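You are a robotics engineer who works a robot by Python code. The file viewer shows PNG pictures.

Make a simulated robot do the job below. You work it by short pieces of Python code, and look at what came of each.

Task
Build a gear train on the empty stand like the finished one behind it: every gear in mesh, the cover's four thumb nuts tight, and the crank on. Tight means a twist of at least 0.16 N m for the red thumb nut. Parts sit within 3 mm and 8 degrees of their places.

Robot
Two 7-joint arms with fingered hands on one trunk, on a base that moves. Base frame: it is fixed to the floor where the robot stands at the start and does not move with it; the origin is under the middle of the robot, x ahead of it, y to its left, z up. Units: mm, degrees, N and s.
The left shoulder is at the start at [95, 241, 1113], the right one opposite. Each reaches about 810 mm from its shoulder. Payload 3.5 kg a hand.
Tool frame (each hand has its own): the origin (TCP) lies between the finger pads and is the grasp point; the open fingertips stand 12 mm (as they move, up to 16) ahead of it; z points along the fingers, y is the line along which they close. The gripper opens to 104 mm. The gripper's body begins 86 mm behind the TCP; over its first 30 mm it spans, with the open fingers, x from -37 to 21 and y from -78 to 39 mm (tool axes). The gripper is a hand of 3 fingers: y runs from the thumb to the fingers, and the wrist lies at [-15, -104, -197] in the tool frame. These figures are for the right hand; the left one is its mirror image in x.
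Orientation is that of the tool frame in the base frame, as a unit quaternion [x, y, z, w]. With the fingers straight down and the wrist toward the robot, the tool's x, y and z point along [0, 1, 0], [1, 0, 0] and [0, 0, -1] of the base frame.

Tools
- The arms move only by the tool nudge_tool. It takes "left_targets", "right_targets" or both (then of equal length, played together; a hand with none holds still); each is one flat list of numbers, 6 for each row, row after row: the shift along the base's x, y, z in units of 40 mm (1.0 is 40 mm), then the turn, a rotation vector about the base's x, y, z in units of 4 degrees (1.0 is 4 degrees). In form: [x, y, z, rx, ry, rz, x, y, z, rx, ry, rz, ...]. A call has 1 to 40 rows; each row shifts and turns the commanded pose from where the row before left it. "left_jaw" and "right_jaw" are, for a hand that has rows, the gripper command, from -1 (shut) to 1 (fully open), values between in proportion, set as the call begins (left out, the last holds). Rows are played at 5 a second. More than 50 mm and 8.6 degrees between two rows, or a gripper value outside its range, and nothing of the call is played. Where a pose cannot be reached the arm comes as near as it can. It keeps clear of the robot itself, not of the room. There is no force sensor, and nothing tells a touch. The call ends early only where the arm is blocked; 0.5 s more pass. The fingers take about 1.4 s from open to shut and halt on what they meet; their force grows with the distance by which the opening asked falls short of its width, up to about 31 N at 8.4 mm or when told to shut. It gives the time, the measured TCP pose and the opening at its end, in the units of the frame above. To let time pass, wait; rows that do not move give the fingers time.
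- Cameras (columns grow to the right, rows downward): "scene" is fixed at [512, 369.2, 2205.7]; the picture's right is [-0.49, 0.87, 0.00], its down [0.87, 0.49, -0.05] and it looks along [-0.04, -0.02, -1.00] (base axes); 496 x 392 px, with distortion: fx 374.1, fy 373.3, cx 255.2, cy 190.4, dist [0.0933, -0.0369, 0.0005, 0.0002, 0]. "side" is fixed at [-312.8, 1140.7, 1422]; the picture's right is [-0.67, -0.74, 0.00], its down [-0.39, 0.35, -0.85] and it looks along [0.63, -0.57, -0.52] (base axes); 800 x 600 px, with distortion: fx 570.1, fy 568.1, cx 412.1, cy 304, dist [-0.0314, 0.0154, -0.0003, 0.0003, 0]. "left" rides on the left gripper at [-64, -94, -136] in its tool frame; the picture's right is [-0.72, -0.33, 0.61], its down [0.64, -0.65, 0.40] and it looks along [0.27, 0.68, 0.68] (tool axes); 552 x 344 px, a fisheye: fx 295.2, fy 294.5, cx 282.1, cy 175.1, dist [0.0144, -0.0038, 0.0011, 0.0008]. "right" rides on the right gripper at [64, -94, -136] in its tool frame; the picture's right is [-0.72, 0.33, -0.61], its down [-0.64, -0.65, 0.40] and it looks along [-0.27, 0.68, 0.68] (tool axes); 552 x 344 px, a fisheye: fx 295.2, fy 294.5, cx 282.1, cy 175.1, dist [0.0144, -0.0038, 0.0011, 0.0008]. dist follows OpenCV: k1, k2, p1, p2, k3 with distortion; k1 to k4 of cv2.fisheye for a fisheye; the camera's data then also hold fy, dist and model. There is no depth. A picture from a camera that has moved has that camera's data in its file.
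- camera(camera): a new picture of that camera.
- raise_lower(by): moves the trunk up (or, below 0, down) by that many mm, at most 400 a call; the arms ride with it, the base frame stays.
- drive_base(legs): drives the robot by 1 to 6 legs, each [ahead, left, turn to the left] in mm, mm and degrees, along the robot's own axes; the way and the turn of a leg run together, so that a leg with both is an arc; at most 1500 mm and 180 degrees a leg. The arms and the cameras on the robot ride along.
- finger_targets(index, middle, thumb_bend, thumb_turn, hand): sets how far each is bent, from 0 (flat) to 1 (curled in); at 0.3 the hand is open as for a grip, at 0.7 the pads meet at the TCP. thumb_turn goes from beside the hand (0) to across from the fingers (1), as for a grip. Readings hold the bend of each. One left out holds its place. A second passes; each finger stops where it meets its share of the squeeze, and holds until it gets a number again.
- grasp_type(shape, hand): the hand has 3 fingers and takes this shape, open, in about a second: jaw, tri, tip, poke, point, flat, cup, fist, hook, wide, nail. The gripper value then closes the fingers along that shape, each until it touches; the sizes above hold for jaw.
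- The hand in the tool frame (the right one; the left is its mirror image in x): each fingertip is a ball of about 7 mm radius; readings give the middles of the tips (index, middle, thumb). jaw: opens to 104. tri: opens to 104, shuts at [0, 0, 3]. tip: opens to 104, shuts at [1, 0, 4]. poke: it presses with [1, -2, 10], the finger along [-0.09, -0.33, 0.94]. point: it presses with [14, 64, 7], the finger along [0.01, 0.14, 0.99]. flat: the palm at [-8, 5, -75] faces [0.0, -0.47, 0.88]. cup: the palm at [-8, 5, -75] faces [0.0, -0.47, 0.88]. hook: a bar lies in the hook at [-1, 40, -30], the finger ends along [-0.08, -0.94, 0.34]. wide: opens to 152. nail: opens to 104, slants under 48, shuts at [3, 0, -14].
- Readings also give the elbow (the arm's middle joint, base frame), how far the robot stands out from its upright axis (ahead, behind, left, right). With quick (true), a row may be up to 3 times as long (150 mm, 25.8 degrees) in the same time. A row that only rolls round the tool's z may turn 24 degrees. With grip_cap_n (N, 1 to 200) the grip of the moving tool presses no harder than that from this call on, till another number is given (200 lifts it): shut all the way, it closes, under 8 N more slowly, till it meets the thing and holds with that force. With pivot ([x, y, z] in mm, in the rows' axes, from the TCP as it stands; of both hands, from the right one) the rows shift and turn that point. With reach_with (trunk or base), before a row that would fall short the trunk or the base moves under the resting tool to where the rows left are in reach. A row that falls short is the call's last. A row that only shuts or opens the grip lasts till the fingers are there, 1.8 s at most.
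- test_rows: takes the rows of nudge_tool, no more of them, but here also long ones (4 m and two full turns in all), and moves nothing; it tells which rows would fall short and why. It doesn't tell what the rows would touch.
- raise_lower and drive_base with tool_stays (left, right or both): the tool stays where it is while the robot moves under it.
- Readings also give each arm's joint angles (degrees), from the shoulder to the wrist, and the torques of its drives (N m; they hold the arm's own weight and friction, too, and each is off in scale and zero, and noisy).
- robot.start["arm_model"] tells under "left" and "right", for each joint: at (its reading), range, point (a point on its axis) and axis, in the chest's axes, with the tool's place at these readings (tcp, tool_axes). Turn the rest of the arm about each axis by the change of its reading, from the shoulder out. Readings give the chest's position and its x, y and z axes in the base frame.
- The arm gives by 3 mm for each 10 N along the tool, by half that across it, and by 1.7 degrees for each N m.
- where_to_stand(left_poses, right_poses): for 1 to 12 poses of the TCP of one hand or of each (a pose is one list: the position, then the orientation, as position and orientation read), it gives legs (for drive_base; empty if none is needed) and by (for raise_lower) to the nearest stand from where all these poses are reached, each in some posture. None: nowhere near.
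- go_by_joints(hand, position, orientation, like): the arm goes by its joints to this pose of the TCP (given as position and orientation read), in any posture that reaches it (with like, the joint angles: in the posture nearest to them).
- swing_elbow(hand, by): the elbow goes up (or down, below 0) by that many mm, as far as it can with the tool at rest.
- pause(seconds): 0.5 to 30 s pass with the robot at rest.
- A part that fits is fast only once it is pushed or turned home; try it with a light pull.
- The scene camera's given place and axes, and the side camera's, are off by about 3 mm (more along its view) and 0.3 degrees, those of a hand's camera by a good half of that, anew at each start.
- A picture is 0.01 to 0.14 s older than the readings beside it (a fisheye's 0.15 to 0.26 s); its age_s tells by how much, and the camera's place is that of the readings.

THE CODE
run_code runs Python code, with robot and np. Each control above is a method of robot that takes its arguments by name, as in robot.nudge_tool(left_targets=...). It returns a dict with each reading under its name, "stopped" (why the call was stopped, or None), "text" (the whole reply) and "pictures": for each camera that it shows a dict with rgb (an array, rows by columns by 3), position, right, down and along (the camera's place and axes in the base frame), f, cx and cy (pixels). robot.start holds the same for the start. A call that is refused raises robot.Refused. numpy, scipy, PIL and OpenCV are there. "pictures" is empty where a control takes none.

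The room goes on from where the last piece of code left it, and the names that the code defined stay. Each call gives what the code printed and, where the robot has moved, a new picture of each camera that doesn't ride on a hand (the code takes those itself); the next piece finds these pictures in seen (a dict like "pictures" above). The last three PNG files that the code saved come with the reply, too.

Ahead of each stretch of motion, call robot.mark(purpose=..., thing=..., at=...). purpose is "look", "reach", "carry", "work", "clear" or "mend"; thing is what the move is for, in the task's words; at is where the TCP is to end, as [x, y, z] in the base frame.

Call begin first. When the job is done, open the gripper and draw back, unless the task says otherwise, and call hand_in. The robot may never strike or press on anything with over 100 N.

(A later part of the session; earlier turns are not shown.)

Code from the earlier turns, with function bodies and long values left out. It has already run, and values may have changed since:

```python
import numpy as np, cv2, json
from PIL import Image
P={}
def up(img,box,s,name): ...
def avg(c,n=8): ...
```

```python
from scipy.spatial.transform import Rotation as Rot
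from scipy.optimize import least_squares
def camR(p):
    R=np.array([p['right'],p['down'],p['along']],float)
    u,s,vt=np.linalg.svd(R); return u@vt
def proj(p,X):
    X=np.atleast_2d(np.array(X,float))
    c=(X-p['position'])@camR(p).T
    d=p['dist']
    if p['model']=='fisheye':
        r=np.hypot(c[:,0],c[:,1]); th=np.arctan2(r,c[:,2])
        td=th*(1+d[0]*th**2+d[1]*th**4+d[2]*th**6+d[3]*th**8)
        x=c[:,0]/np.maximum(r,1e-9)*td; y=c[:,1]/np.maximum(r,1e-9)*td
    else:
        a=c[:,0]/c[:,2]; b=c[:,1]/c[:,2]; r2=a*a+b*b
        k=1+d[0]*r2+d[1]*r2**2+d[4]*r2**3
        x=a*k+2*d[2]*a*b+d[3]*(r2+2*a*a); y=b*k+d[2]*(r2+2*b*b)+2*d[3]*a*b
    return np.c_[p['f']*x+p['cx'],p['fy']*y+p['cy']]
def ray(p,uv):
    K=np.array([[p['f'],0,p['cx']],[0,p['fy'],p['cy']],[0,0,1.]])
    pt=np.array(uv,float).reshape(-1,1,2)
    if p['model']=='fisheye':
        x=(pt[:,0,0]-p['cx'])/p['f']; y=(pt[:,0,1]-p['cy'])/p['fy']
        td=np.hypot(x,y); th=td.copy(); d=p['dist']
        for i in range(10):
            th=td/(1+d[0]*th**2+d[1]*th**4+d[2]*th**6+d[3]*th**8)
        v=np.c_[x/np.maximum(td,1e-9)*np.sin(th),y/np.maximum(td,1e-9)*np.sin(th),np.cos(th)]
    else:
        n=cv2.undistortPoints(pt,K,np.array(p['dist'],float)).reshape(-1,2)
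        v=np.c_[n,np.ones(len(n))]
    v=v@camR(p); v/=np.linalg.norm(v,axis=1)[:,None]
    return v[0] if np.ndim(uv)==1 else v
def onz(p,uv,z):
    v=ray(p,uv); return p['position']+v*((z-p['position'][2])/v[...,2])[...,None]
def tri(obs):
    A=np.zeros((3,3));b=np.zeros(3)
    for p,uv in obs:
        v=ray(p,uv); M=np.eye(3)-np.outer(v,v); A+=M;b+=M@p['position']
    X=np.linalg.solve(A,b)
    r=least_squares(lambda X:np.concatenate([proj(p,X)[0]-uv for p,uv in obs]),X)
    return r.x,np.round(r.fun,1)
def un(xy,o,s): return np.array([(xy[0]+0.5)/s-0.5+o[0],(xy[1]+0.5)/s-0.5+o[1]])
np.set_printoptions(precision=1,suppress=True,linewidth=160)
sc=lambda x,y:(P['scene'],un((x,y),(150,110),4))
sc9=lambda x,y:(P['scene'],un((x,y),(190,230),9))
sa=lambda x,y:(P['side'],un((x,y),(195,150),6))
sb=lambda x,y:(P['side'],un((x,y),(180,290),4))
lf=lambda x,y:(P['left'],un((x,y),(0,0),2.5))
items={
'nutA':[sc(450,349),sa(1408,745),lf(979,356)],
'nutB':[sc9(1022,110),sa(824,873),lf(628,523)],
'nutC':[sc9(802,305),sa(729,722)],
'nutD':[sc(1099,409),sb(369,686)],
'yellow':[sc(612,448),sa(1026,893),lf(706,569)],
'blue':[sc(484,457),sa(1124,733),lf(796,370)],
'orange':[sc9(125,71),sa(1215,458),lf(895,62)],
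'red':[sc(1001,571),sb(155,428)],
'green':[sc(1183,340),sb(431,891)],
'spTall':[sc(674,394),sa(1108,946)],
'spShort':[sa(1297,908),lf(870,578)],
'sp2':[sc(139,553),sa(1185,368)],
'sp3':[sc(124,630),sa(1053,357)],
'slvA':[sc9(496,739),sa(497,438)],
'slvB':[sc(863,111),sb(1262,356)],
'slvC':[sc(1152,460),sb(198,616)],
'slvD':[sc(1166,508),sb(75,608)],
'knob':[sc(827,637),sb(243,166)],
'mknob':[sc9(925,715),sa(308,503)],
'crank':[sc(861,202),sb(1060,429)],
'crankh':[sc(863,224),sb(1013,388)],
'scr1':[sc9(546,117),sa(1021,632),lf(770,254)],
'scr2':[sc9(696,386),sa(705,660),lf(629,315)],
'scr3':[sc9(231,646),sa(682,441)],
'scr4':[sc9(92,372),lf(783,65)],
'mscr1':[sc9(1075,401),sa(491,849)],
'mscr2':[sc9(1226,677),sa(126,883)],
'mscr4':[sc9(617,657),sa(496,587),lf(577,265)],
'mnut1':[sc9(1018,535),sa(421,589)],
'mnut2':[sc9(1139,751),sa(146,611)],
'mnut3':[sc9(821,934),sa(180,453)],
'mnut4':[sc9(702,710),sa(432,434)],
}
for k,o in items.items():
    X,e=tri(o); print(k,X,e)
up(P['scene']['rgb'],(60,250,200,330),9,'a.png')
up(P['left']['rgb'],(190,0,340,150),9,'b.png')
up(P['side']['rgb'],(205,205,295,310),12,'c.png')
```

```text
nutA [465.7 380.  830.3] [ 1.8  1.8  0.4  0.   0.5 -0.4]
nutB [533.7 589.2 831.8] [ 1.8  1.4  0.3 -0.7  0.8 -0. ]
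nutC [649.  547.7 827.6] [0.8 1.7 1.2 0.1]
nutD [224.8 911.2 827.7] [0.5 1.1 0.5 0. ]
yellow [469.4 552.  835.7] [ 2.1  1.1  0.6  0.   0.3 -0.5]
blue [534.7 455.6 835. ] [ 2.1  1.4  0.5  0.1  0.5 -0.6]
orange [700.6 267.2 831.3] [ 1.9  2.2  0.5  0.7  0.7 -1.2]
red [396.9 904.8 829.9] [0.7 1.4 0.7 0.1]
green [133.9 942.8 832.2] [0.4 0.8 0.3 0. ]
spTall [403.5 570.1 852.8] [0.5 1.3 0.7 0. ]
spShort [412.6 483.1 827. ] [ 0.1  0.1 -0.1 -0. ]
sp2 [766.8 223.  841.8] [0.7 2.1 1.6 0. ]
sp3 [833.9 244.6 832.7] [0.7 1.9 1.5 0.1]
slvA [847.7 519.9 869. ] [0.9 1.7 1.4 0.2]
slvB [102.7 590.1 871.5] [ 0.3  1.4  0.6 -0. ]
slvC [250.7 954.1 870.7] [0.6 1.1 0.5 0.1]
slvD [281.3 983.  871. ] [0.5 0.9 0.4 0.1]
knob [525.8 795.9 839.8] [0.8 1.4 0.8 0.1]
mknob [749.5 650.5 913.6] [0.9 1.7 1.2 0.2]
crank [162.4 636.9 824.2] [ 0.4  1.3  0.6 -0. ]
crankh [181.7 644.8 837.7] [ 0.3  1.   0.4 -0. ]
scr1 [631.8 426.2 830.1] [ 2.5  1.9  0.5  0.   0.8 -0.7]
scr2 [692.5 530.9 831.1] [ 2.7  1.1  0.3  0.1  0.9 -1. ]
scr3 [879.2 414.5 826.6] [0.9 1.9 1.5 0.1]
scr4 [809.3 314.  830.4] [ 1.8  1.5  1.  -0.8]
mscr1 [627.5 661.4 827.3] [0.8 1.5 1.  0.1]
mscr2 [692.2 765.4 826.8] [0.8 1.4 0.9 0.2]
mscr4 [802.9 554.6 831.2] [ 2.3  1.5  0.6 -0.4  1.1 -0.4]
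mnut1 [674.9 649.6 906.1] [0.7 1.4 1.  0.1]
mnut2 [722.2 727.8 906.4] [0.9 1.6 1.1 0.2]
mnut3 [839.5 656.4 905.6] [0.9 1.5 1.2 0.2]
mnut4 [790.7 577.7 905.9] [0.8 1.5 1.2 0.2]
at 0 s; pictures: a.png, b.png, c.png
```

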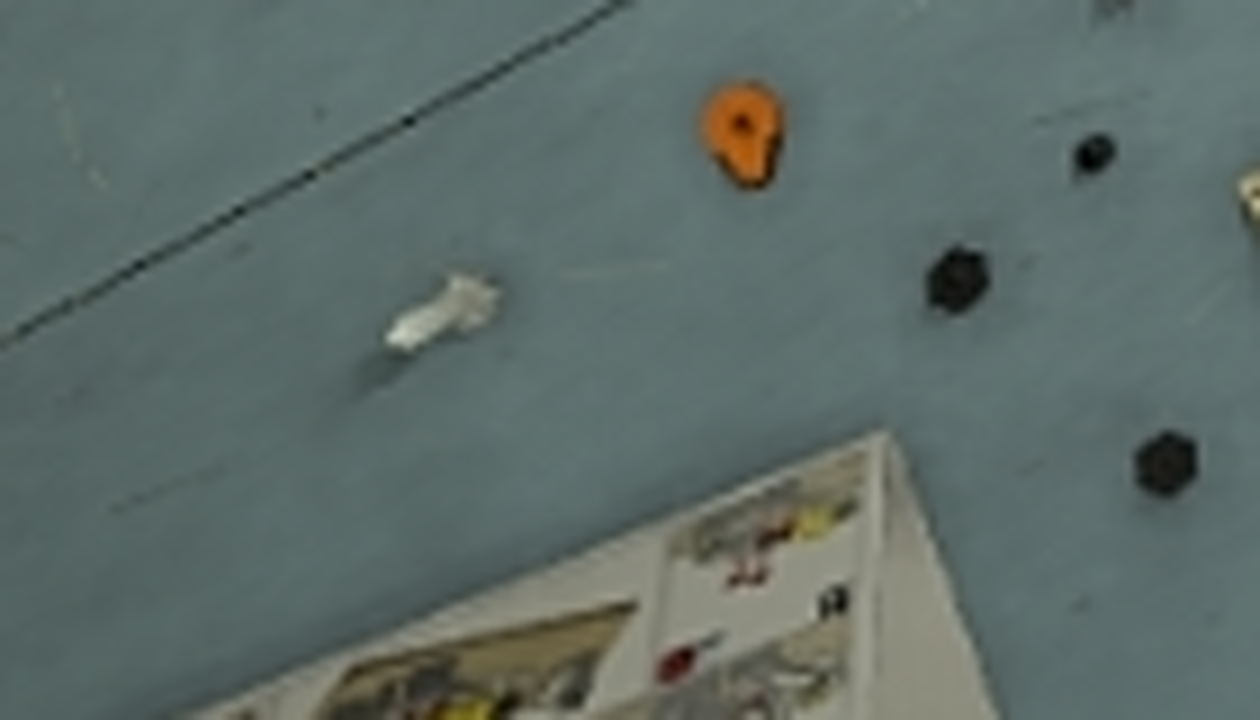

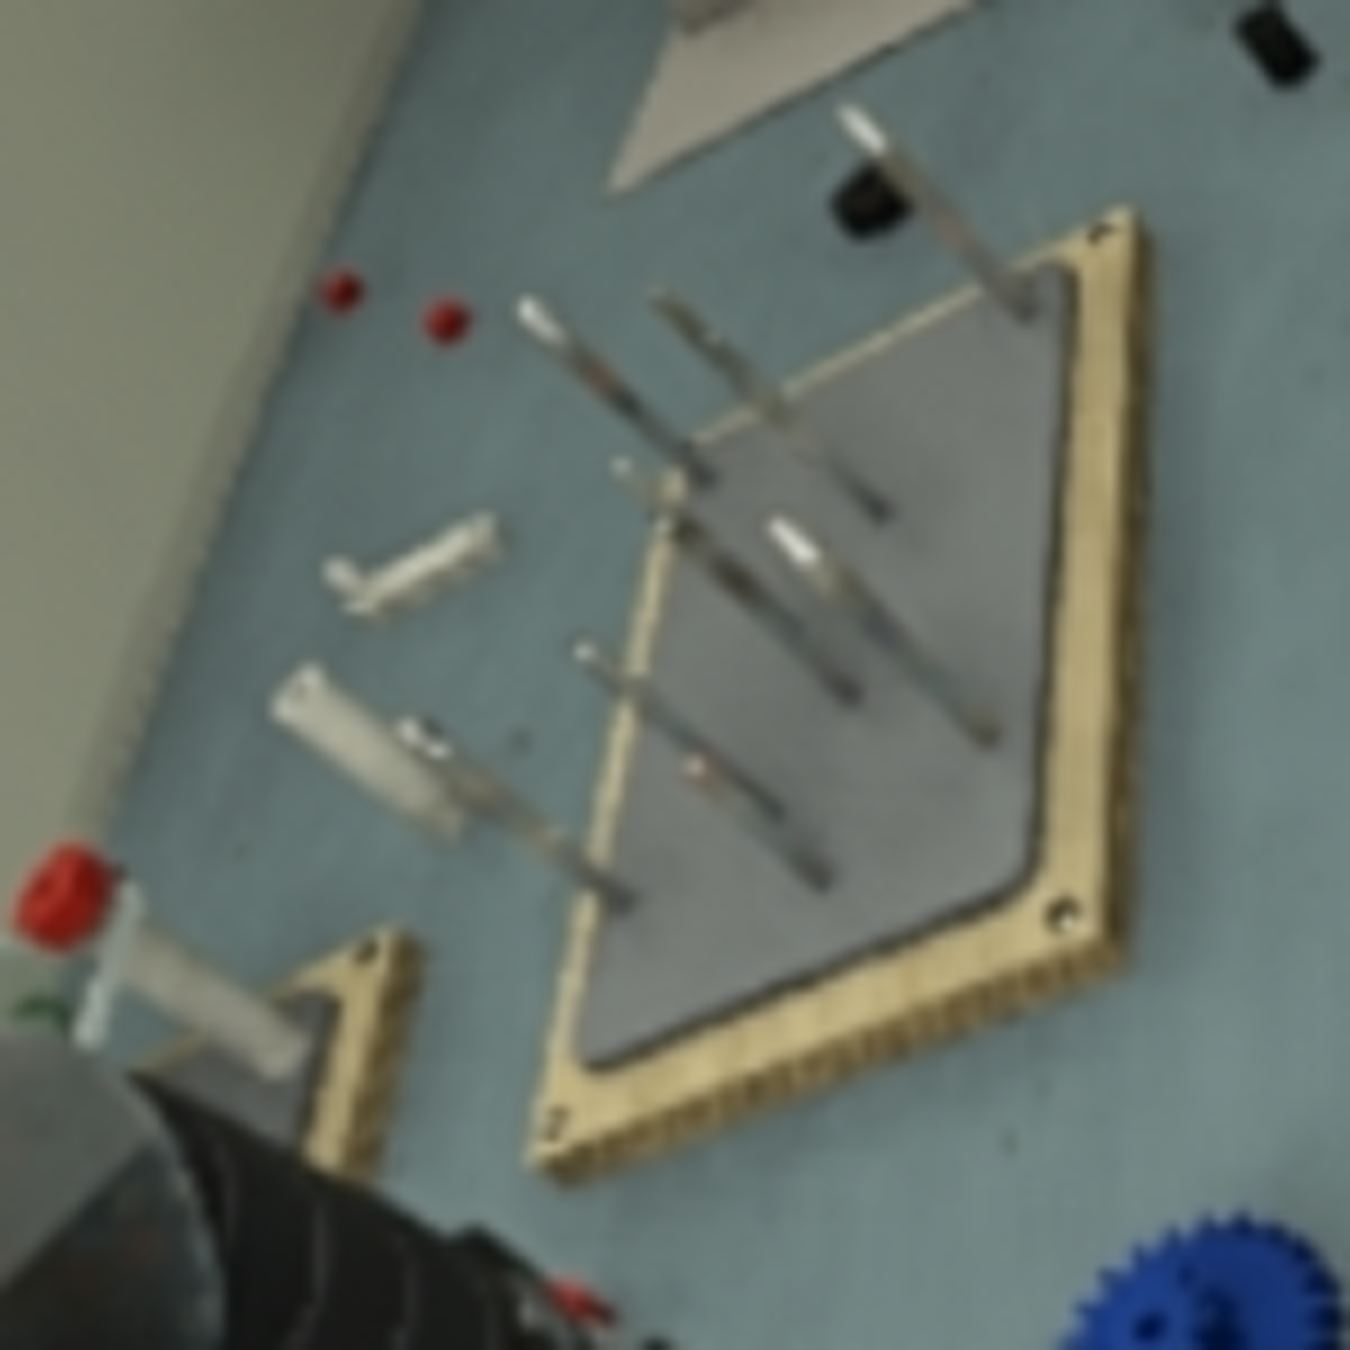

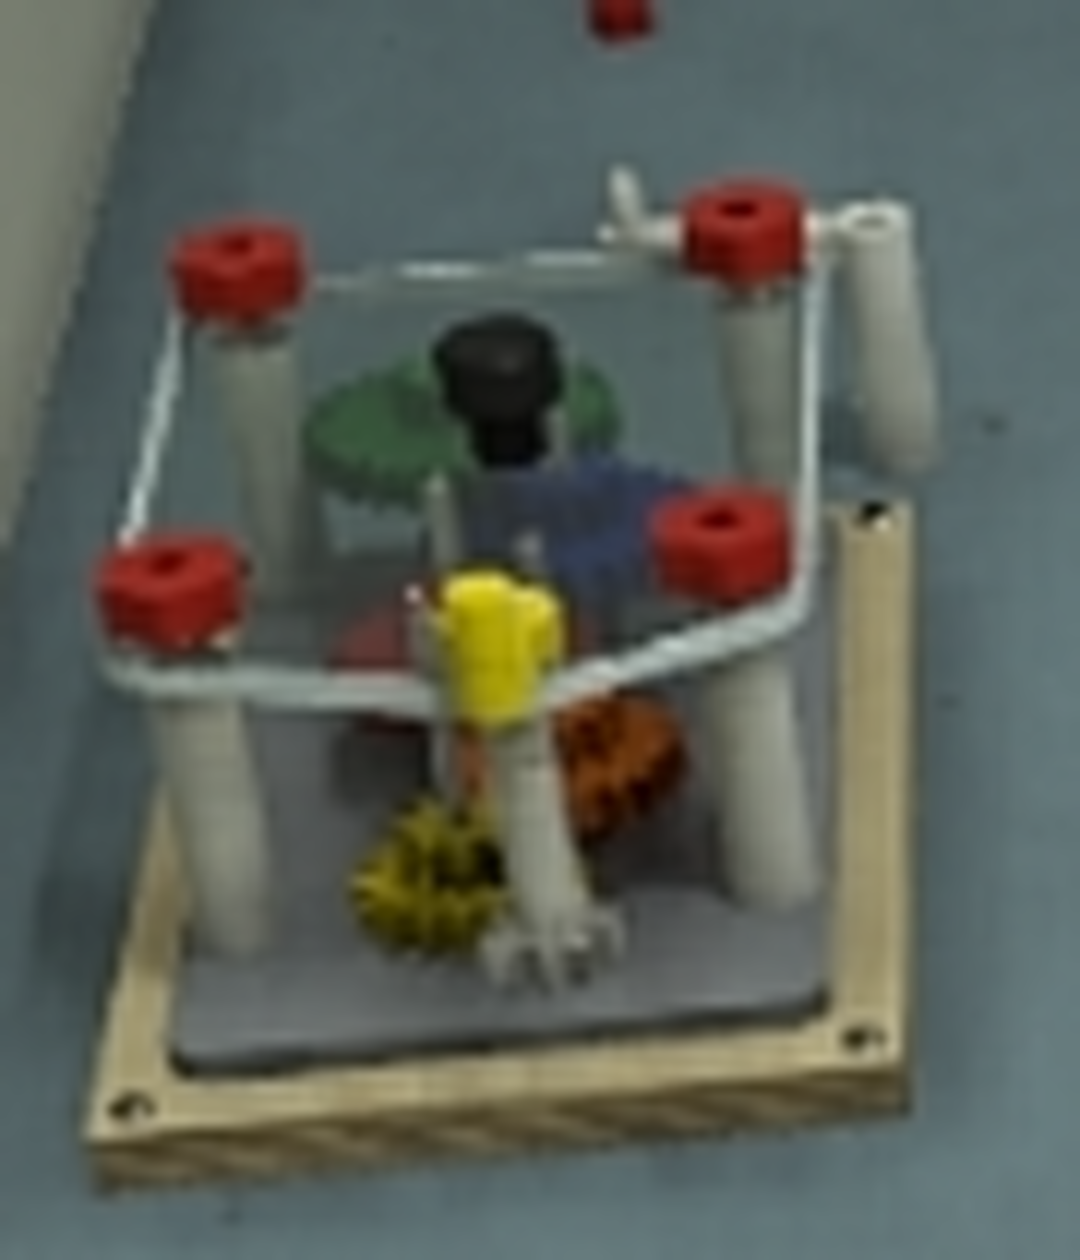

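```python
l9=lambda x,y:(P['left'],un((x,y),(190,0),9))
pins={
'p0t':[sc9(553,273),sa(876,506),l9(692,766)],
'p1t':[sc9(517,352),sa(826,440),l9(582,650)],
'p2t':[sc9(436,346),sa(866,410),l9(620,466)],
'p3t':[sc9(396,417),sa(816,385)],
'p4t':[sc9(307,417),sa(853,358),l9(660,294)],
'p5t':[sc9(259,497),sa(800,332)],
's1t':[sc9(462,230),sa(963,424),l9(776,524)],
's2t':[sa(722,440),l9(405,727)],
's3t':[sc9(263,606),sa(708,315),l9(524,303)],
's4t':[sc9(156,396),sa(927,296),l9(846,111)],
'p0b':[sa(882,600),l9(824,884)],
's1b':[sa(971,572),l9(992,738)],
's2b':[sa(737,591),l9(627,902)],
's4b':[sa(935,436),l9(1028,312)],
'p2b':[sc9(443,323),l9(853,697)],
'shaft_t':[(P['scene'],un((402,335),(60,250),9)),sa(1126,76)],
'shaft_b':[(P['scene'],un((470,297),(60,250),9)),sa(1129,196)],
}
TH=np.radians(57.7)
EA=np.array([np.cos(TH),np.sin(TH),0]); EL=np.array([-np.sin(TH),np.cos(TH),0]); EZ=np.array([0,0,1.])
RT=np.array([EA,EL,EZ])
def toT(X): return np.array(X,float)@RT.T
def toW(X): return np.array(X,float)@RT
G={}
for k,o in list(pins.items())+list(items.items()):
    X,e=tri(o); G[k]=X; print(k,X,'T',toT(X),e)
# map
a=np.arange(1150,-350,-1.5); l=np.arange(800,-1200,-1.5)
LL,AA=np.meshgrid(l,a)
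W=toW(np.c_[AA.ravel(),LL.ravel(),np.full(AA.size,816.)])
uv=proj(P['scene'],W).astype(np.float32)
M=cv2.remap(P['scene']['rgb'],uv[:,0].reshape(AA.shape),uv[:,1].reshape(AA.shape),cv2.INTER_CUBIC)
for aa in range(-300,1150,100):
    y=int((1150-aa)/1.5); cv2.line(M,(0,y),(M.shape[1],y),(255,255,0) if aa%500==0 else (90,90,90),1); cv2.putText(M,str(aa),(0,y),0,0.45,(255,255,255),1)
for ll in range(-1100,800,100):
    x=int((800-ll)/1.5); cv2.line(M,(x,0),(x,M.shape[0]),(255,255,0) if ll%500==0 else (90,90,90),1); cv2.putText(M,str(ll),(x,14),0,0.45,(255,255,255),1)
Image.fromarray(M).save('a.png')
up(P['side']['rgb'],(380,0,800,600),2,'b.png')
```

```text
p0t [678.9 456.4 876.9] T [ 748.6 -329.9  876.9] [ 2.5  1.9  0.7 -0.1  0.8 -0.7]
p1t [708.9 457.2 894.7] T [ 765.2 -354.9  894.7] [ 2.4  1.7  0.5 -0.1  0.8 -0.7]
p2t [722.6 428.8 904.5] T [ 748.5 -381.7  904.5] [ 2.2  2.2  0.  -3.9  2.7  1.7]
p3t [756.8 424.9 893.2] T [ 763.6 -412.7  893.2] [0.9 2.  1.5 0.1]
p4t [770.2 399.7 904.4] T [ 749.4 -437.4  904.4] [ 2.3  2.4  0.3 -4.   2.7  1.8]
p5t [809.3 394.9 892.2] T [ 766.2 -473.1  892.2] [1.  2.2 1.8 0.1]
s1t [678.6 414.8 900. ] T [ 713.2 -352.   900. ] [ 2.1  1.6  0.2 -0.6  1.  -0.3]
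s2t [725.2 494.9 901.5] T [ 805.8 -348.6  901.5] [-0.1 -0.5  0.3  0.3]
s3t [839.8 420.9 901.7] T [ 804.5 -485.   901.7] [ 2.4  2.5  1.1 -1.4  1.6  0.2]
s4t [792.3 344.  902. ] T [ 714.1 -485.9  902. ] [ 1.8  2.3  1.  -0.8  1.   0. ]
p0b [679.8 458.2 837.6] T [ 750.5 -329.8  837.6] [-0.1 -0.2  0.1  0.1]
s1b [678.6 415.9 836.5] T [ 714.2 -351.3  836.5] [-0.1 -0.3  0.2  0.1]
s2b [726.6 493.9 836.9] T [ 805.7 -350.3  836.9] [-0.2 -0.4  0.3  0.3]
s4b [796.6 344.5 836.1] T [ 716.9 -489.2  836.1] [-0.1 -0.3  0.1  0.2]
p2b [720.6 428.4 839.1] T [ 747.2 -380.2  839.1] [ 2.3  1.2  1.  -0.9]
shaft_t [1005.4   55.2  882.3] T [ 583.9 -820.3  882.3] [0.7 2.  1.9 0.1]
shaft_b [1003.7   56.3  819.3] T [ 583.9 -818.3  819.3] [0.8 2.1 2.  0.1]
nutA [465.7 380.  830.3] T [ 570.  -190.6  830.3] [ 1.8  1.8  0.4  0.   0.5 -0.4]
nutB [533.7 589.2 831.8] T [ 783.2 -136.3  831.8] [ 1.8  1.4  0.3 -0.7  0.8 -0. ]
nutC [649.  547.7 827.6] T [ 809.8 -255.9  827.6] [0.8 1.7 1.2 0.1]
nutD [224.8 911.2 827.7] T [890.3 296.9 827.7] [0.5 1.1 0.5 0. ]
yellow [469.4 552.  835.7] T [ 717.4 -101.8  835.7] [ 2.1  1.1  0.6  0.   0.3 -0.5]
blue [534.7 455.6 835. ] T [ 670.8 -208.5  835. ] [ 2.1  1.4  0.5  0.1  0.5 -0.6]
orange [700.6 267.2 831.3] T [ 600.3 -449.4  831.3] [ 1.9  2.2  0.5  0.7  0.7 -1.2]
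red [396.9 904.8 829.9] T [976.8 148.  829.9] [0.7 1.4 0.7 0.1]
green [133.9 942.8 832.2] T [868.4 390.6 832.2] [0.4 0.8 0.3 0. ]
spTall [403.5 570.1 852.8] T [697.5 -36.4 852.8] [0.5 1.3 0.7 0. ]
spShort [412.6 483.1 827. ] T [628.9 -90.6 827. ] [ 0.1  0.1 -0.1 -0. ]
sp2 [766.8 223.  841.8] T [ 598.3 -529.   841.8] [0.7 2.1 1.6 0. ]
sp3 [833.9 244.6 832.7] T [ 652.3 -574.2  832.7] [0.7 1.9 1.5 0.1]
slvA [847.7 519.9 869. ] T [ 892.5 -438.7  869. ] [0.9 1.7 1.4 0.2]
slvB [102.7 590.1 871.5] T [553.7 228.5 871.5] [ 0.3  1.4  0.6 -0. ]
slvC [250.7 954.1 870.7] T [940.4 297.9 870.7] [0.6 1.1 0.5 0.1]
slvD [281.3 983.  871. ] T [981.2 287.5 871. ] [0.5 0.9 0.4 0.1]
knob [525.8 795.9 839.8] T [953.8 -19.1 839.8] [0.8 1.4 0.8 0.1]
mknob [749.5 650.5 913.6] T [ 950.3 -285.9  913.6] [0.9 1.7 1.2 0.2]
crank [162.4 636.9 824.2] T [625.1 203.1 824.2] [ 0.4  1.3  0.6 -0. ]
crankh [181.7 644.8 837.7] T [642.1 191.  837.7] [ 0.3  1.   0.4 -0. ]
scr1 [631.8 426.2 830.1] T [ 697.9 -306.3  830.1] [ 2.5  1.9  0.5  0.   0.8 -0.7]
scr2 [692.5 530.9 831.1] T [ 818.8 -301.7  831.1] [ 2.7  1.1  0.3  0.1  0.9 -1. ]
scr3 [879.2 414.5 826.6] T [ 820.2 -521.7  826.6] [0.9 1.9 1.5 0.1]
scr4 [809.3 314.  830.4] T [ 697.9 -516.3  830.4] [ 1.8  1.5  1.  -0.8]
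mscr1 [627.5 661.4 827.3] T [ 894.4 -177.   827.3] [0.8 1.5 1.  0.1]
mscr2 [692.2 765.4 826.8] T [1016.9 -176.1  826.8] [0.8 1.4 0.9 0.2]
mscr4 [802.9 554.6 831.2] T [ 897.8 -382.3  831.2] [ 2.3  1.5  0.6 -0.4  1.1 -0.4]
mnut1 [674.9 649.6 906.1] T [ 909.7 -223.4  906.1] [0.7 1.4 1.  0.1]
mnut2 [722.2 727.8 906.4] T [1001.1 -221.5  906.4] [0.9 1.6 1.1 0.2]
mnut3 [839.5 656.4 905.6] T [1003.4 -358.9  905.6] [0.9 1.5 1.2 0.2]
mnut4 [790.7 577.7 905.9] T [ 910.8 -359.6  905.9] [0.8 1.5 1.2 0.2]
at 0 s; pictures: a.png, b.png
```

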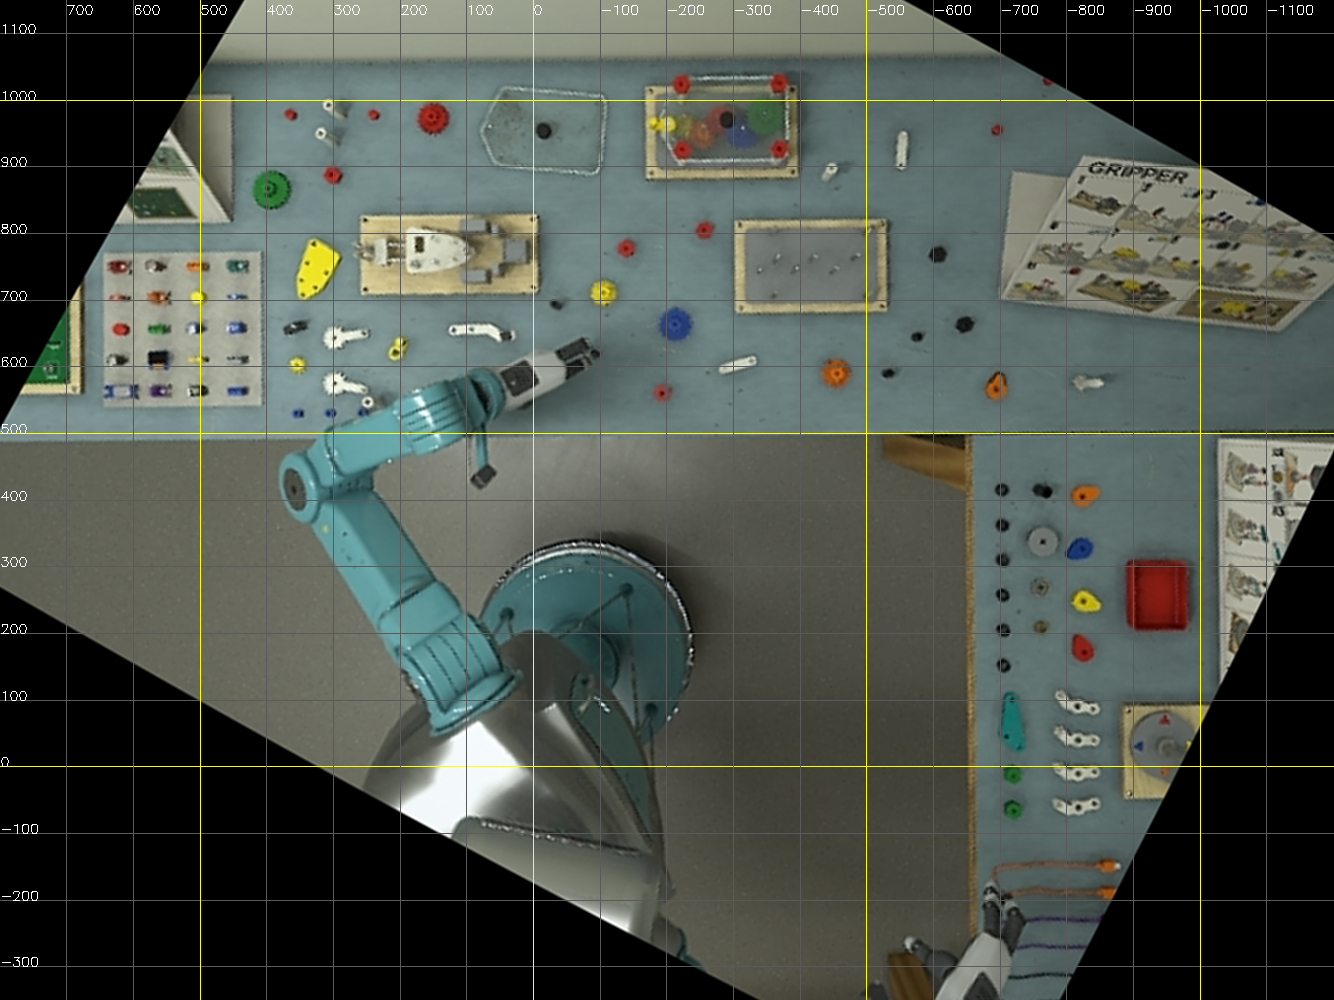

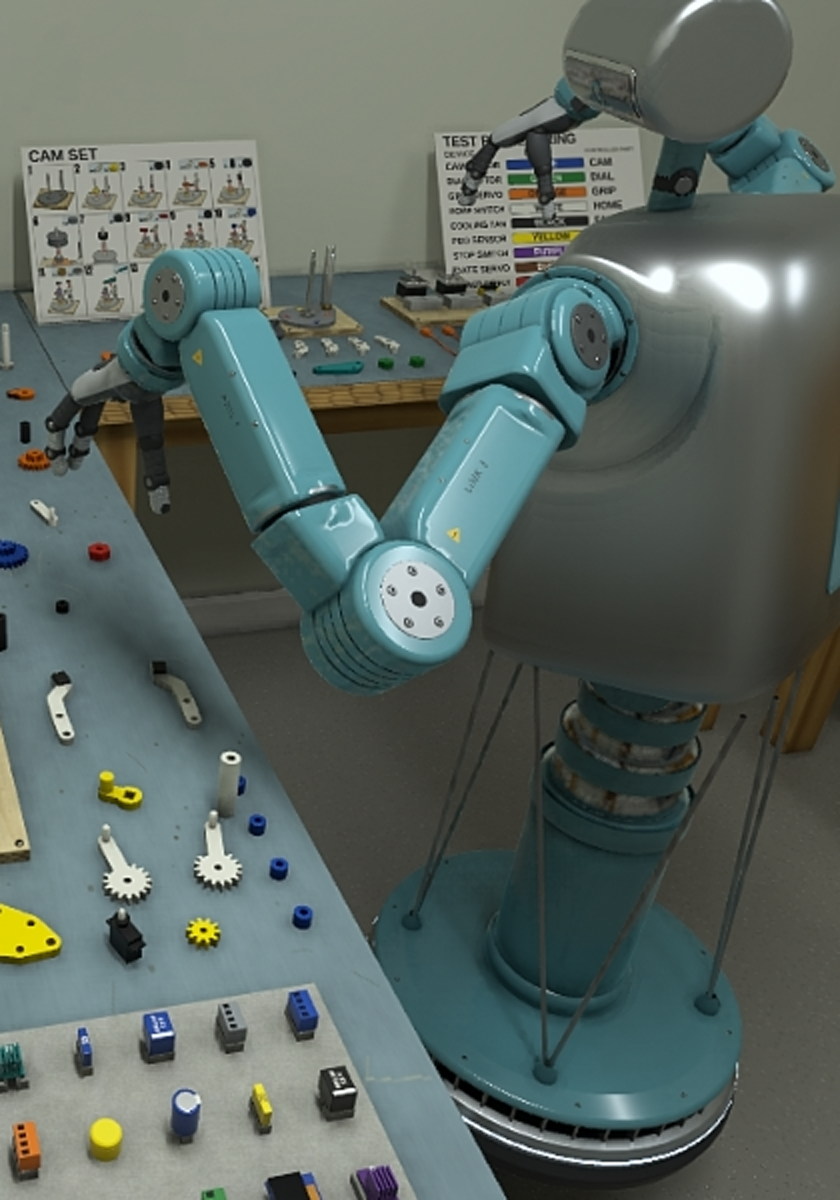

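```python
AM=robot.start['arm_model']
def rotm(ax,deg): return Rot.from_rotvec(np.array(ax)/np.linalg.norm(ax)*np.radians(deg)).as_matrix()
def fk(hand,q,full=False):
    m=AM[hand]; R=np.eye(3); t=np.zeros(3); pts=[]; axs=[]
    for i in range(7):
        p=np.array(m['point'][i]); a=np.array(m['axis'][i]); a=a/np.linalg.norm(a)
        pts.append(R@p+t); axs.append(R@a)
        th=np.radians(q[i]-m['at'][i]); K=np.array([[0,-a[2],a[1]],[a[2],0,-a[0]],[-a[1],a[0],0]])
        Ri=np.eye(3)+np.sin(th)*K+(1-np.cos(th))*K@K
        t=R@(p-Ri@p)+t; R=R@Ri
    T=R@np.array(m['tcp'])+t; Rt=R@np.array(m['tool_axes']).T
    return (T,Rt,np.array(pts),np.array(axs)) if full else (T,Rt)
def Ryaw(yawT):  # tool down, tool y at yawT (deg) from table normal, world axes
    y=TH+np.radians(yawT); ey=np.array([np.cos(y),np.sin(y),0]); ez=np.array([0,0,-1.]); return np.c_[np.cross(ey,ez),ey,ez]
def chest_for(aT,lT,head=57.7,dx=75.7,z=1117.3,pitch=12.08):
    Rh=rotm([0,0,1],head); return toW([aT,lT,0])+Rh@np.array([dx,0,z]), Rh@rotm([0,1,0],pitch)
def ik(hand,chest,Xw,Rw,q0,it=80):
    cp,cR=chest; X=cR.T@(Xw-cp); Rd=cR.T@Rw
    rg=np.array(AM[hand]['range']); q=np.array(q0,float)
    for k in range(it):
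        T,Rt,pts,axs=fk(hand,q,True)
        e=np.r_[X-T,200*Rot.from_matrix(Rd@Rt.T).as_rotvec()]
        if np.linalg.norm(e)<0.2: break
        J=np.r_[np.cross(axs,T-pts).T,200*axs.T]
        e2=e*min(1,80/np.linalg.norm(e))
        free=np.ones(7,bool)
        for _ in range(3):
            Jf=J*free
            dq=np.degrees(Jf.T@np.linalg.solve(Jf@Jf.T+100*np.eye(6),e2))
            bad=((q+dq<rg[:,0]+2)|(q+dq>rg[:,1]-2))&free
            if not bad.any(): break
            free&=~bad
        q=np.clip(q+dq,rg[:,0]+2,rg[:,1]-2)
    return q,np.linalg.norm(e),toT(cp+cR@pts[3])
seedL=[AM['left']['at'],[30,30,20,90,0,-60,0],[60,60,60,80,60,-60,0]]
seedR=[AM['right']['at'],[30,30,-20,90,0,60,0],[60,60,-60,80,-60,60,0]]
def yawrange(hand,chest,XT):
    ok=[]
    for y in range(-150,151,15):
        for s in (seedL if hand=='left' else seedR):
            q,e,el=ik(hand,chest,toW(XT),Ryaw(y),s)
            if e<1: ok.append(y);break
    return (min(ok),max(ok),len(ok)) if ok else None
for st in [(290,-260),(290,-350),(290,-150)]:
    ch=chest_for(*st); print(st)
    for n,X in [('red',(977,148,830)),('green',(868,390,830)),('slvD',(981,287,860)),('p3',(764,-413,900)),('p5',(766,-473,920)),('s3',(805,-485,940)),('s1',(714,-352,920)),('spS',(629,-91,826))]:
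        print('  L',n,yawrange('left',ch,X))
    for n,X in [('p3',(764,-413,900)),('s2',(805,-350,905)),('s4',(714,-487,905)),('shaft',(584,-819,870)),('orange',(600,-449,830)),('blue',(671,-208,830))]:
        print('  R',n,yawrange('right',ch,X))
# chest front
for uv in [(622,322),(625,262),(640,329)]:
    v=ray(P['side'],np.array(uv,float)); 
    for yy in (0,100,170):
        X=P['side']['position']+v*(yy-P['side']['position'][1])/v[1]; print(uv,X)
```

```text
(290, -260)
  L red (-30, 75, 8)
  L green (0, 90, 7)
  L slvD (15, 60, 4)
  L p3 (-135, 15, 11)
  L p5 (-105, -15, 7)
  L s3 (-90, -30, 5)
  L s1 (-150, 15, 12)
  L spS (-150, -75, 6)
  R p3 (-150, 150, 21)
  R s2 (-150, 150, 21)
  R s4 (-150, 150, 17)
  R shaft (-150, 150, 21)
  R orange (-150, 150, 10)
  R blue (-150, 150, 21)
(290, -350)
  L red (0, 75, 6)
  L green None
  L slvD None
  L p3 (-150, 45, 14)
  L p5 (-135, 30, 12)
  L s3 (-120, 15, 10)
  L s1 (-150, 15, 12)
  L spS (-150, -60, 7)
  R p3 (-150, 150, 21)
  R s2 (-105, 150, 18)
  R s4 (-150, 150, 19)
  R shaft (-150, 150, 15)
  R orange (-150, 150, 13)
  R blue (-15, 150, 12)
(290, -150)
  L red (-60, 75, 10)
  L green (-45, 120, 12)
  L slvD (-30, 75, 8)
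  L p3 (-60, -60, 1)
  L p5 None
  L s3 None
  L s1 (-120, -15, 8)
  L spS (-150, 30, 8)
  R p3 (-150, 150, 21)
  R s2 (-150, 150, 21)
  R s4 (-150, 150, 19)
  R shaft (-150, 150, 21)
  R orange (-150, 150, 11)
  R blue (-150, 150, 21)
(622, 322) [190.2   0.  669.9]
(622, 322) [146.1 100.  735.8]
(622, 322) [115.2 170.  782. ]
(625, 262) [215.2   0.  822.9]
(625, 262) [168.9 100.  875.4]
(625, 262) [136.5 170.  912.1]
(640, 329) [143.7   0.  672.7]
(640, 329) [103.7 100.  738.4]
(640, 329) [ 75.7 170.  784.4]
at 0 s; pictures: none, as the robot has not moved
```

```python
LOG=[]   # stored hand pictures
S={'r':robot.start}
def pose(hand,r=None):
    r=r or S['r']; return np.array(r[hand+'_position'],float),Rot.from_quat(r[hand+'_orientation']).as_matrix()
def yawof(R): return (np.degrees(np.arctan2(R[1,1],R[0,1])-TH)+180)%360-180
def show(r=None,hands=('left','right')):
    r=r or S['r']
    for h in hands:
        p,R=pose(h,r); rv=np.degrees(Rot.from_matrix(R@Ryaw(yawof(R)).T).as_rotvec())
        print(h,'T',toT(p),'yaw %.1f'%yawof(R),'tilt',toT(rv)[:2],'w',r[h+'_grip_width'],'elb',toT(r[h+'_elbow']),'q',np.round(r[h+'_joint angles']).astype(int))
    b=r['robot x, y, heading']; print('t',r['time'],'base T',toT([b[0],b[1],0])[:2],b[2],'chest',toT(r['chest position']),'stopped',r['stopped'])
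def snap(c,n=8,tag=''):
    ims=[]
    for i in range(n):
        p=robot.camera(camera=c)['pictures'][c]; ims.append(p['rgb'].astype(np.float32))
    p=dict(p); p['img']=np.mean(ims,0); p['rgb']=np.clip(p['img']+0.5,0,255).astype(np.uint8); p['cam']=c; p['tag']=tag; p['r']=S['r']
    LOG.append(p); p['id']=len(LOG)-1
    return p
D=toW([205,-330,0]); th=np.radians(57.6); v=rotm([0,0,1],-57.6/2)@D/(np.sin(th/2)/(th/2))
print(v)
robot.mark(purpose='reach',thing='black spacers',at=toW([641,-666,1098]).tolist())
r=robot.drive_base(legs=[[float(v[0]),float(v[1]),57.6]]); S['r']=r; show(); print(r['text'])
pl=snap('left'); pr=snap('right')
up(pl['rgb'],(0,0,552,344),2.5,'a.png'); up(pr['rgb'],(0,0,552,344),2.5,'b.png')
for p in (P['left'],P['right'],pl,pr):
    h='left' if (p is pl or p is P['left']) else 'right'
    t,R=pose(h,p.get('r',robot.start)); print(h,R.T@(p['position']-t),np.round(camR(p)@R,4).tolist())
```

```text
[ 353.7 -198.1    0. ]
left T [561.2 139.2 980.6] yaw -0.1 tilt [ 0.  -0.1] w 103.8 elb [246.1 179.4 992.1] q [-19  59  68 130  80 -95  11]
right T [ 643.9 -670.3 1097.4] yaw -0.3 tilt [0.1 0.1] w 103.7 elb [ 385.9 -863.  1144.6] q [ 114   78  -61  125  -92   96 -134]
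t 2.8 base T [ 206.9 -336.8] 57.3 chest [ 284.  -333.9 1117. ] stopped None
time: 2.8
left_position: [182.2, 548.7, 980.6]
left_orientation: [0.279, 0.96, 0.001, 0.0]
left_grip_width: 103.8
left_shape: jaw
left_bend: [0.3, 0.3, 0.3, 0.97]
left_fingertips: [[-5.1, 58.0, 2.6], [11.9, 59.4, 4.1], [0.2, -58.6, 1.5]]
left_joint angles: [-18.7, 59.1, 68.2, 130.0, 79.8, -95.3, 10.8]
left_joint torques: [0.92, 7.25, 4.0, 0.7, -0.22, 0.47, 0.12]
left_elbow: [-20.1, 303.9, 992.1]
right_position: [910.6, 186.1, 1097.4]
right_orientation: [0.281, 0.96, -0.001, -0.001]
right_grip_width: 103.7
right_shape: jaw
right_bend: [0.3, 0.3, 0.3, 0.97]
right_fingertips: [[5.9, 58.3, 2.6], [-11.0, 58.5, 4.3], [0.3, -58.4, 2.9]]
right_joint angles: [113.5, 77.9, -61.3, 125.2, -92.1, 96.0, -134.1]
right_joint torques: [6.45, -1.43, 4.73, -0.92, -0.39, -0.47, 0.04]
right_elbow: [935.7, -135.0, 1144.6]
trunk travel left (down, up): [-211.0, 543.0]
robot x, y, heading: [395.2, -5.1, 57.3]
stands out: [513.0, 240.0, 576.0, 599.0]
chest position: [434.0, 61.6, 1117.0]
chest axes: [[0.5256, 0.8243, -0.2102], [-0.8431, 0.5377, 0.0003], [0.1133, 0.1771, 0.9776]]
left [ -64.9  -93.9 -136. ] [[-0.719, -0.3241, 0.6148], [0.6403, -0.653, 0.4046], [0.2703, 0.6845, 0.677]]
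right [  64.1  -93.7 -134.1] [[-0.7181, 0.3252, -0.6153], [-0.6416, -0.652, 0.4041], [-0.2698, 0.6849, 0.6768]]
left [ -63.6  -93.7 -136.6] [[-0.7188, -0.33, 0.6119], [0.6423, -0.6519, 0.403], [0.2659, 0.6827, 0.6806]]
right [  62.6  -95.3 -134. ] [[-0.7191, 0.3266, -0.6134], [-0.6417, -0.6508, 0.4057], [-0.2668, 0.6854, 0.6776]]
at 3 s; pictures: scene, side, a.png, b.png
```

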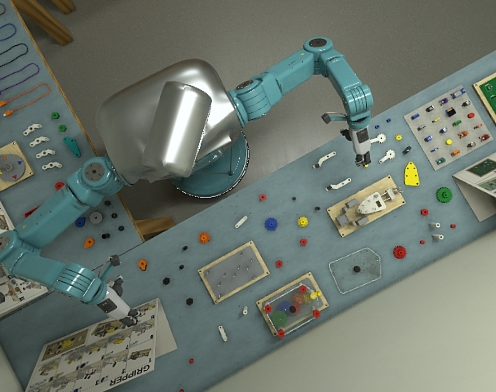

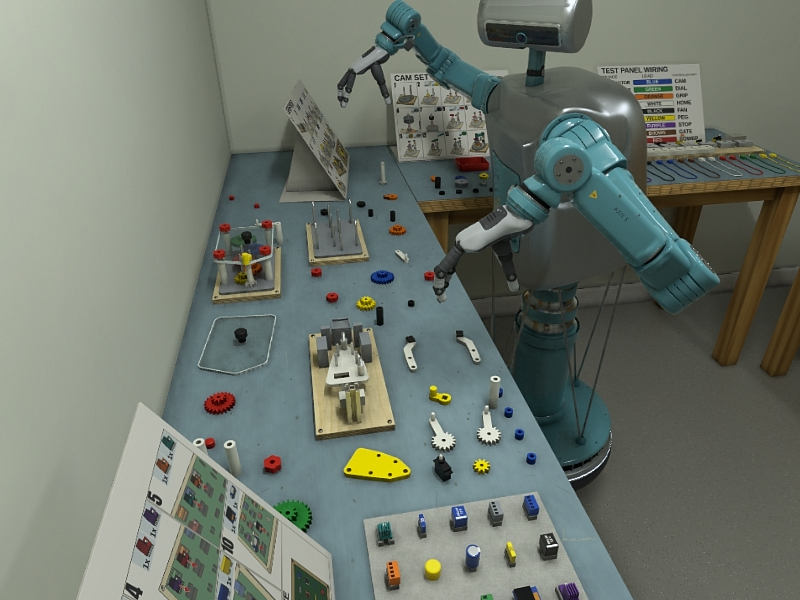

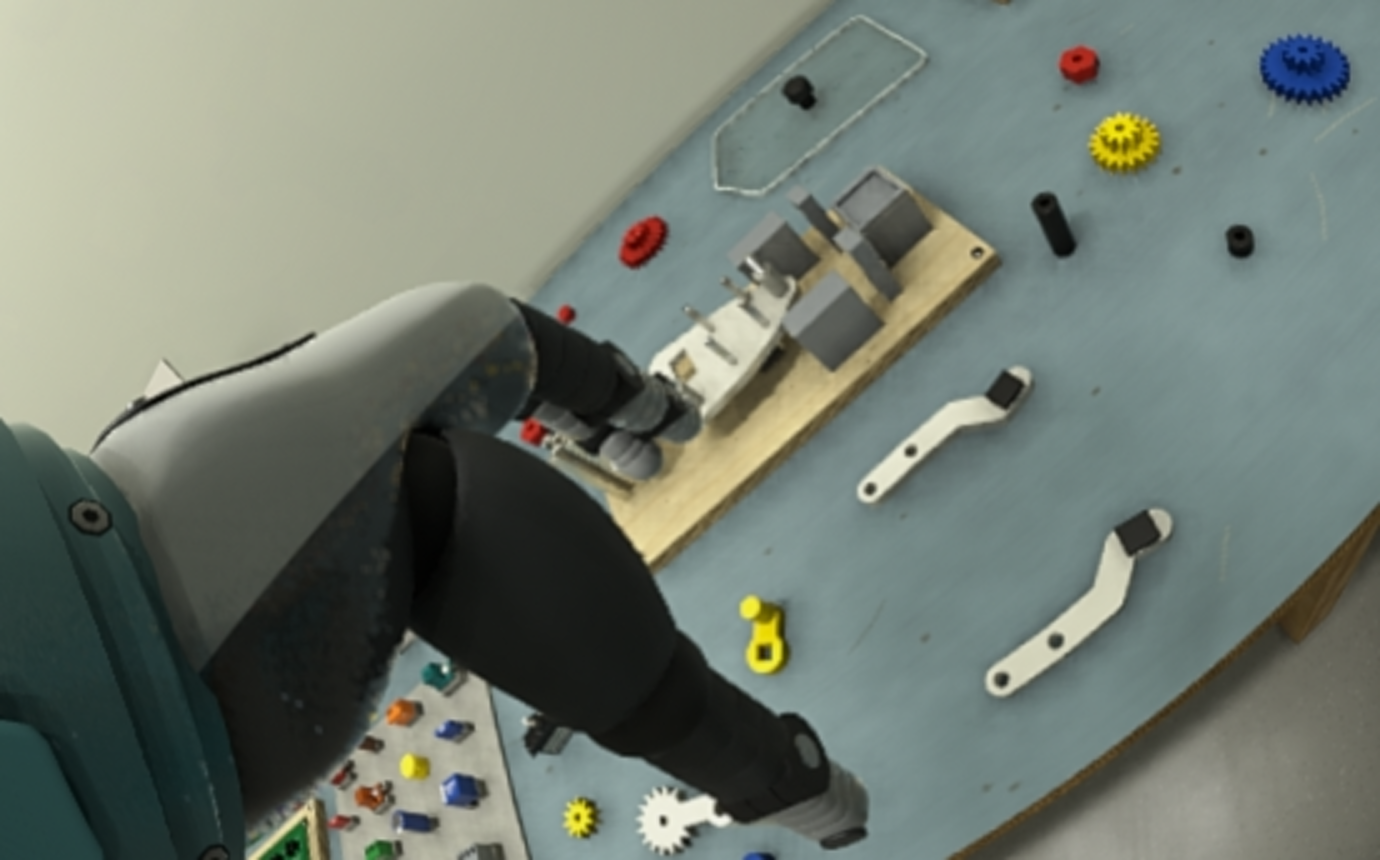

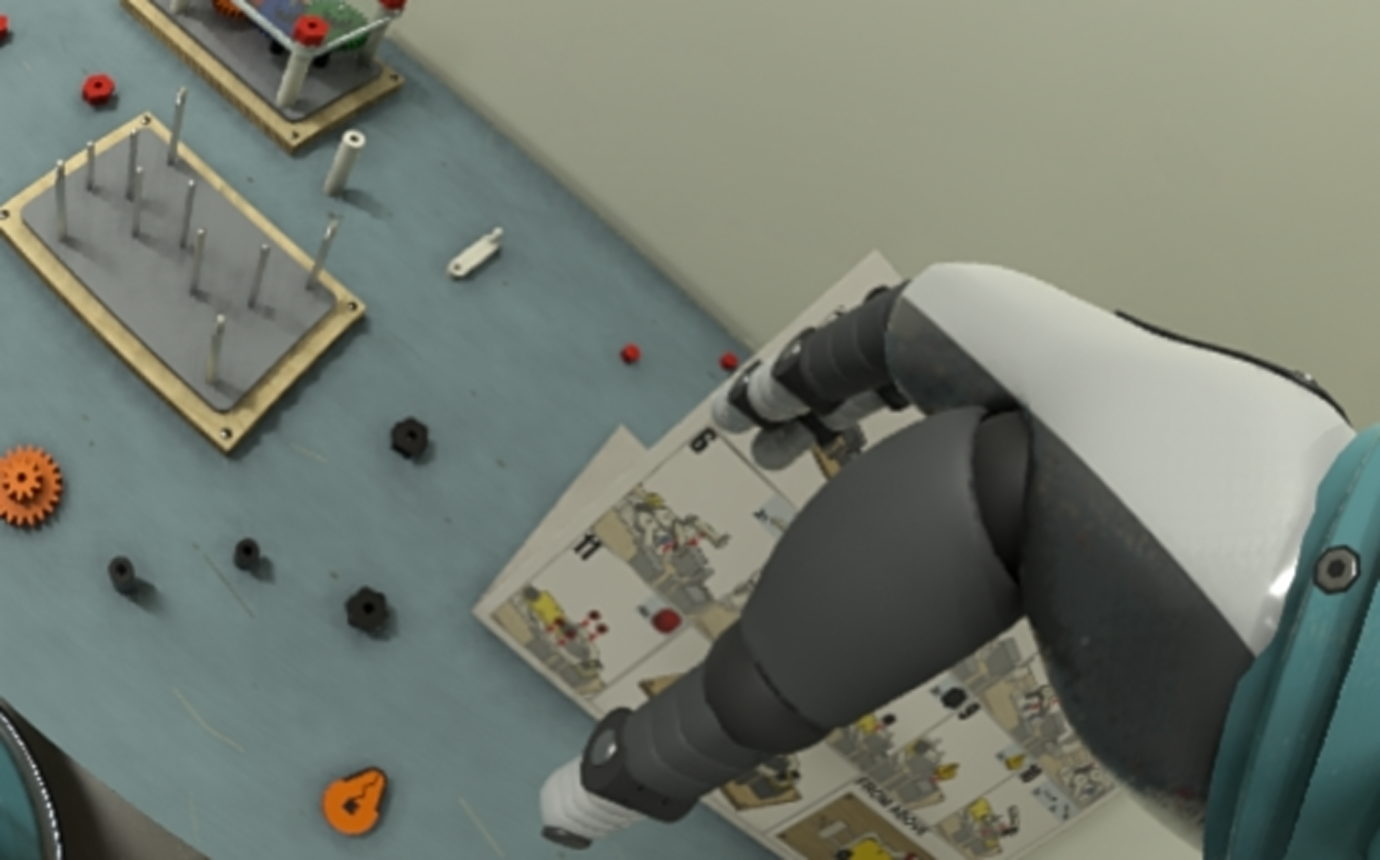

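```python
ps=snap('side',4); pc=snap('scene',4)
def crop(p,c,hw,s,name=None,hh=None,gain=1.0,pts=None,lines=None,gamma=1.0):
    hh=hh or hw; x0=int(round(c[0]-hw)); y0=int(round(c[1]-hh))
    src=p.get('img',p['rgb']).astype(np.float32)
    M=np.array([[1/s,0,x0+0.5/s-0.5],[0,1/s,y0+0.5/s-0.5]])
    im=cv2.warpAffine(src,M,(int(2*hw*s),int(2*hh*s)),flags=cv2.INTER_CUBIC|cv2.WARP_INVERSE_MAP)
    im=np.clip(255*(np.clip(im*gain,0,255)/255)**gamma,0,255).astype(np.uint8).copy()
    f=lambda uv:(np.atleast_2d(uv)-[x0,y0]+0.5)*s-0.5
    for L in (lines or []):
        col=(0,255,255)
        if isinstance(L,tuple): L,col=L
        cv2.polylines(im,[np.round(f(L)*16).astype(np.int32)],False,col,1,cv2.LINE_AA,4)
    if pts is not None:
        for q in f(pts): cv2.drawMarker(im,tuple(np.round(q).astype(int).tolist()),(255,0,255),cv2.MARKER_CROSS,9,1)
    if name: Image.fromarray(im).save(name); print(name,'origin',(x0,y0),'scale',s)
    return im
t,R=pose('left')
tips=t+np.array(S['r']['left_fingertips'])@R.T
grid=[proj(ps,t+np.array([[0,y,z] for z in (10,-130)])@R.T) for y in range(-80,81,20)]+[proj(ps,t+np.array([[0,y,z] for y in (-80,80)])@R.T) for z in range(0,-121,-20)]
crop(ps,(490,245),70,9,'a.png',pts=proj(ps,tips),lines=grid,gamma=0.7)
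crop(pr,(75,105),78,9,'b.png')
crop(pc,(362,140),30,16,'c.png',pts=proj(pc,tips),gamma=0.7);
```

```text
a.png origin (420, 175) scale 9
b.png origin (-3, 27) scale 9
c.png origin (332, 110) scale 16
at 3 s; pictures: a.png, b.png, c.png
```

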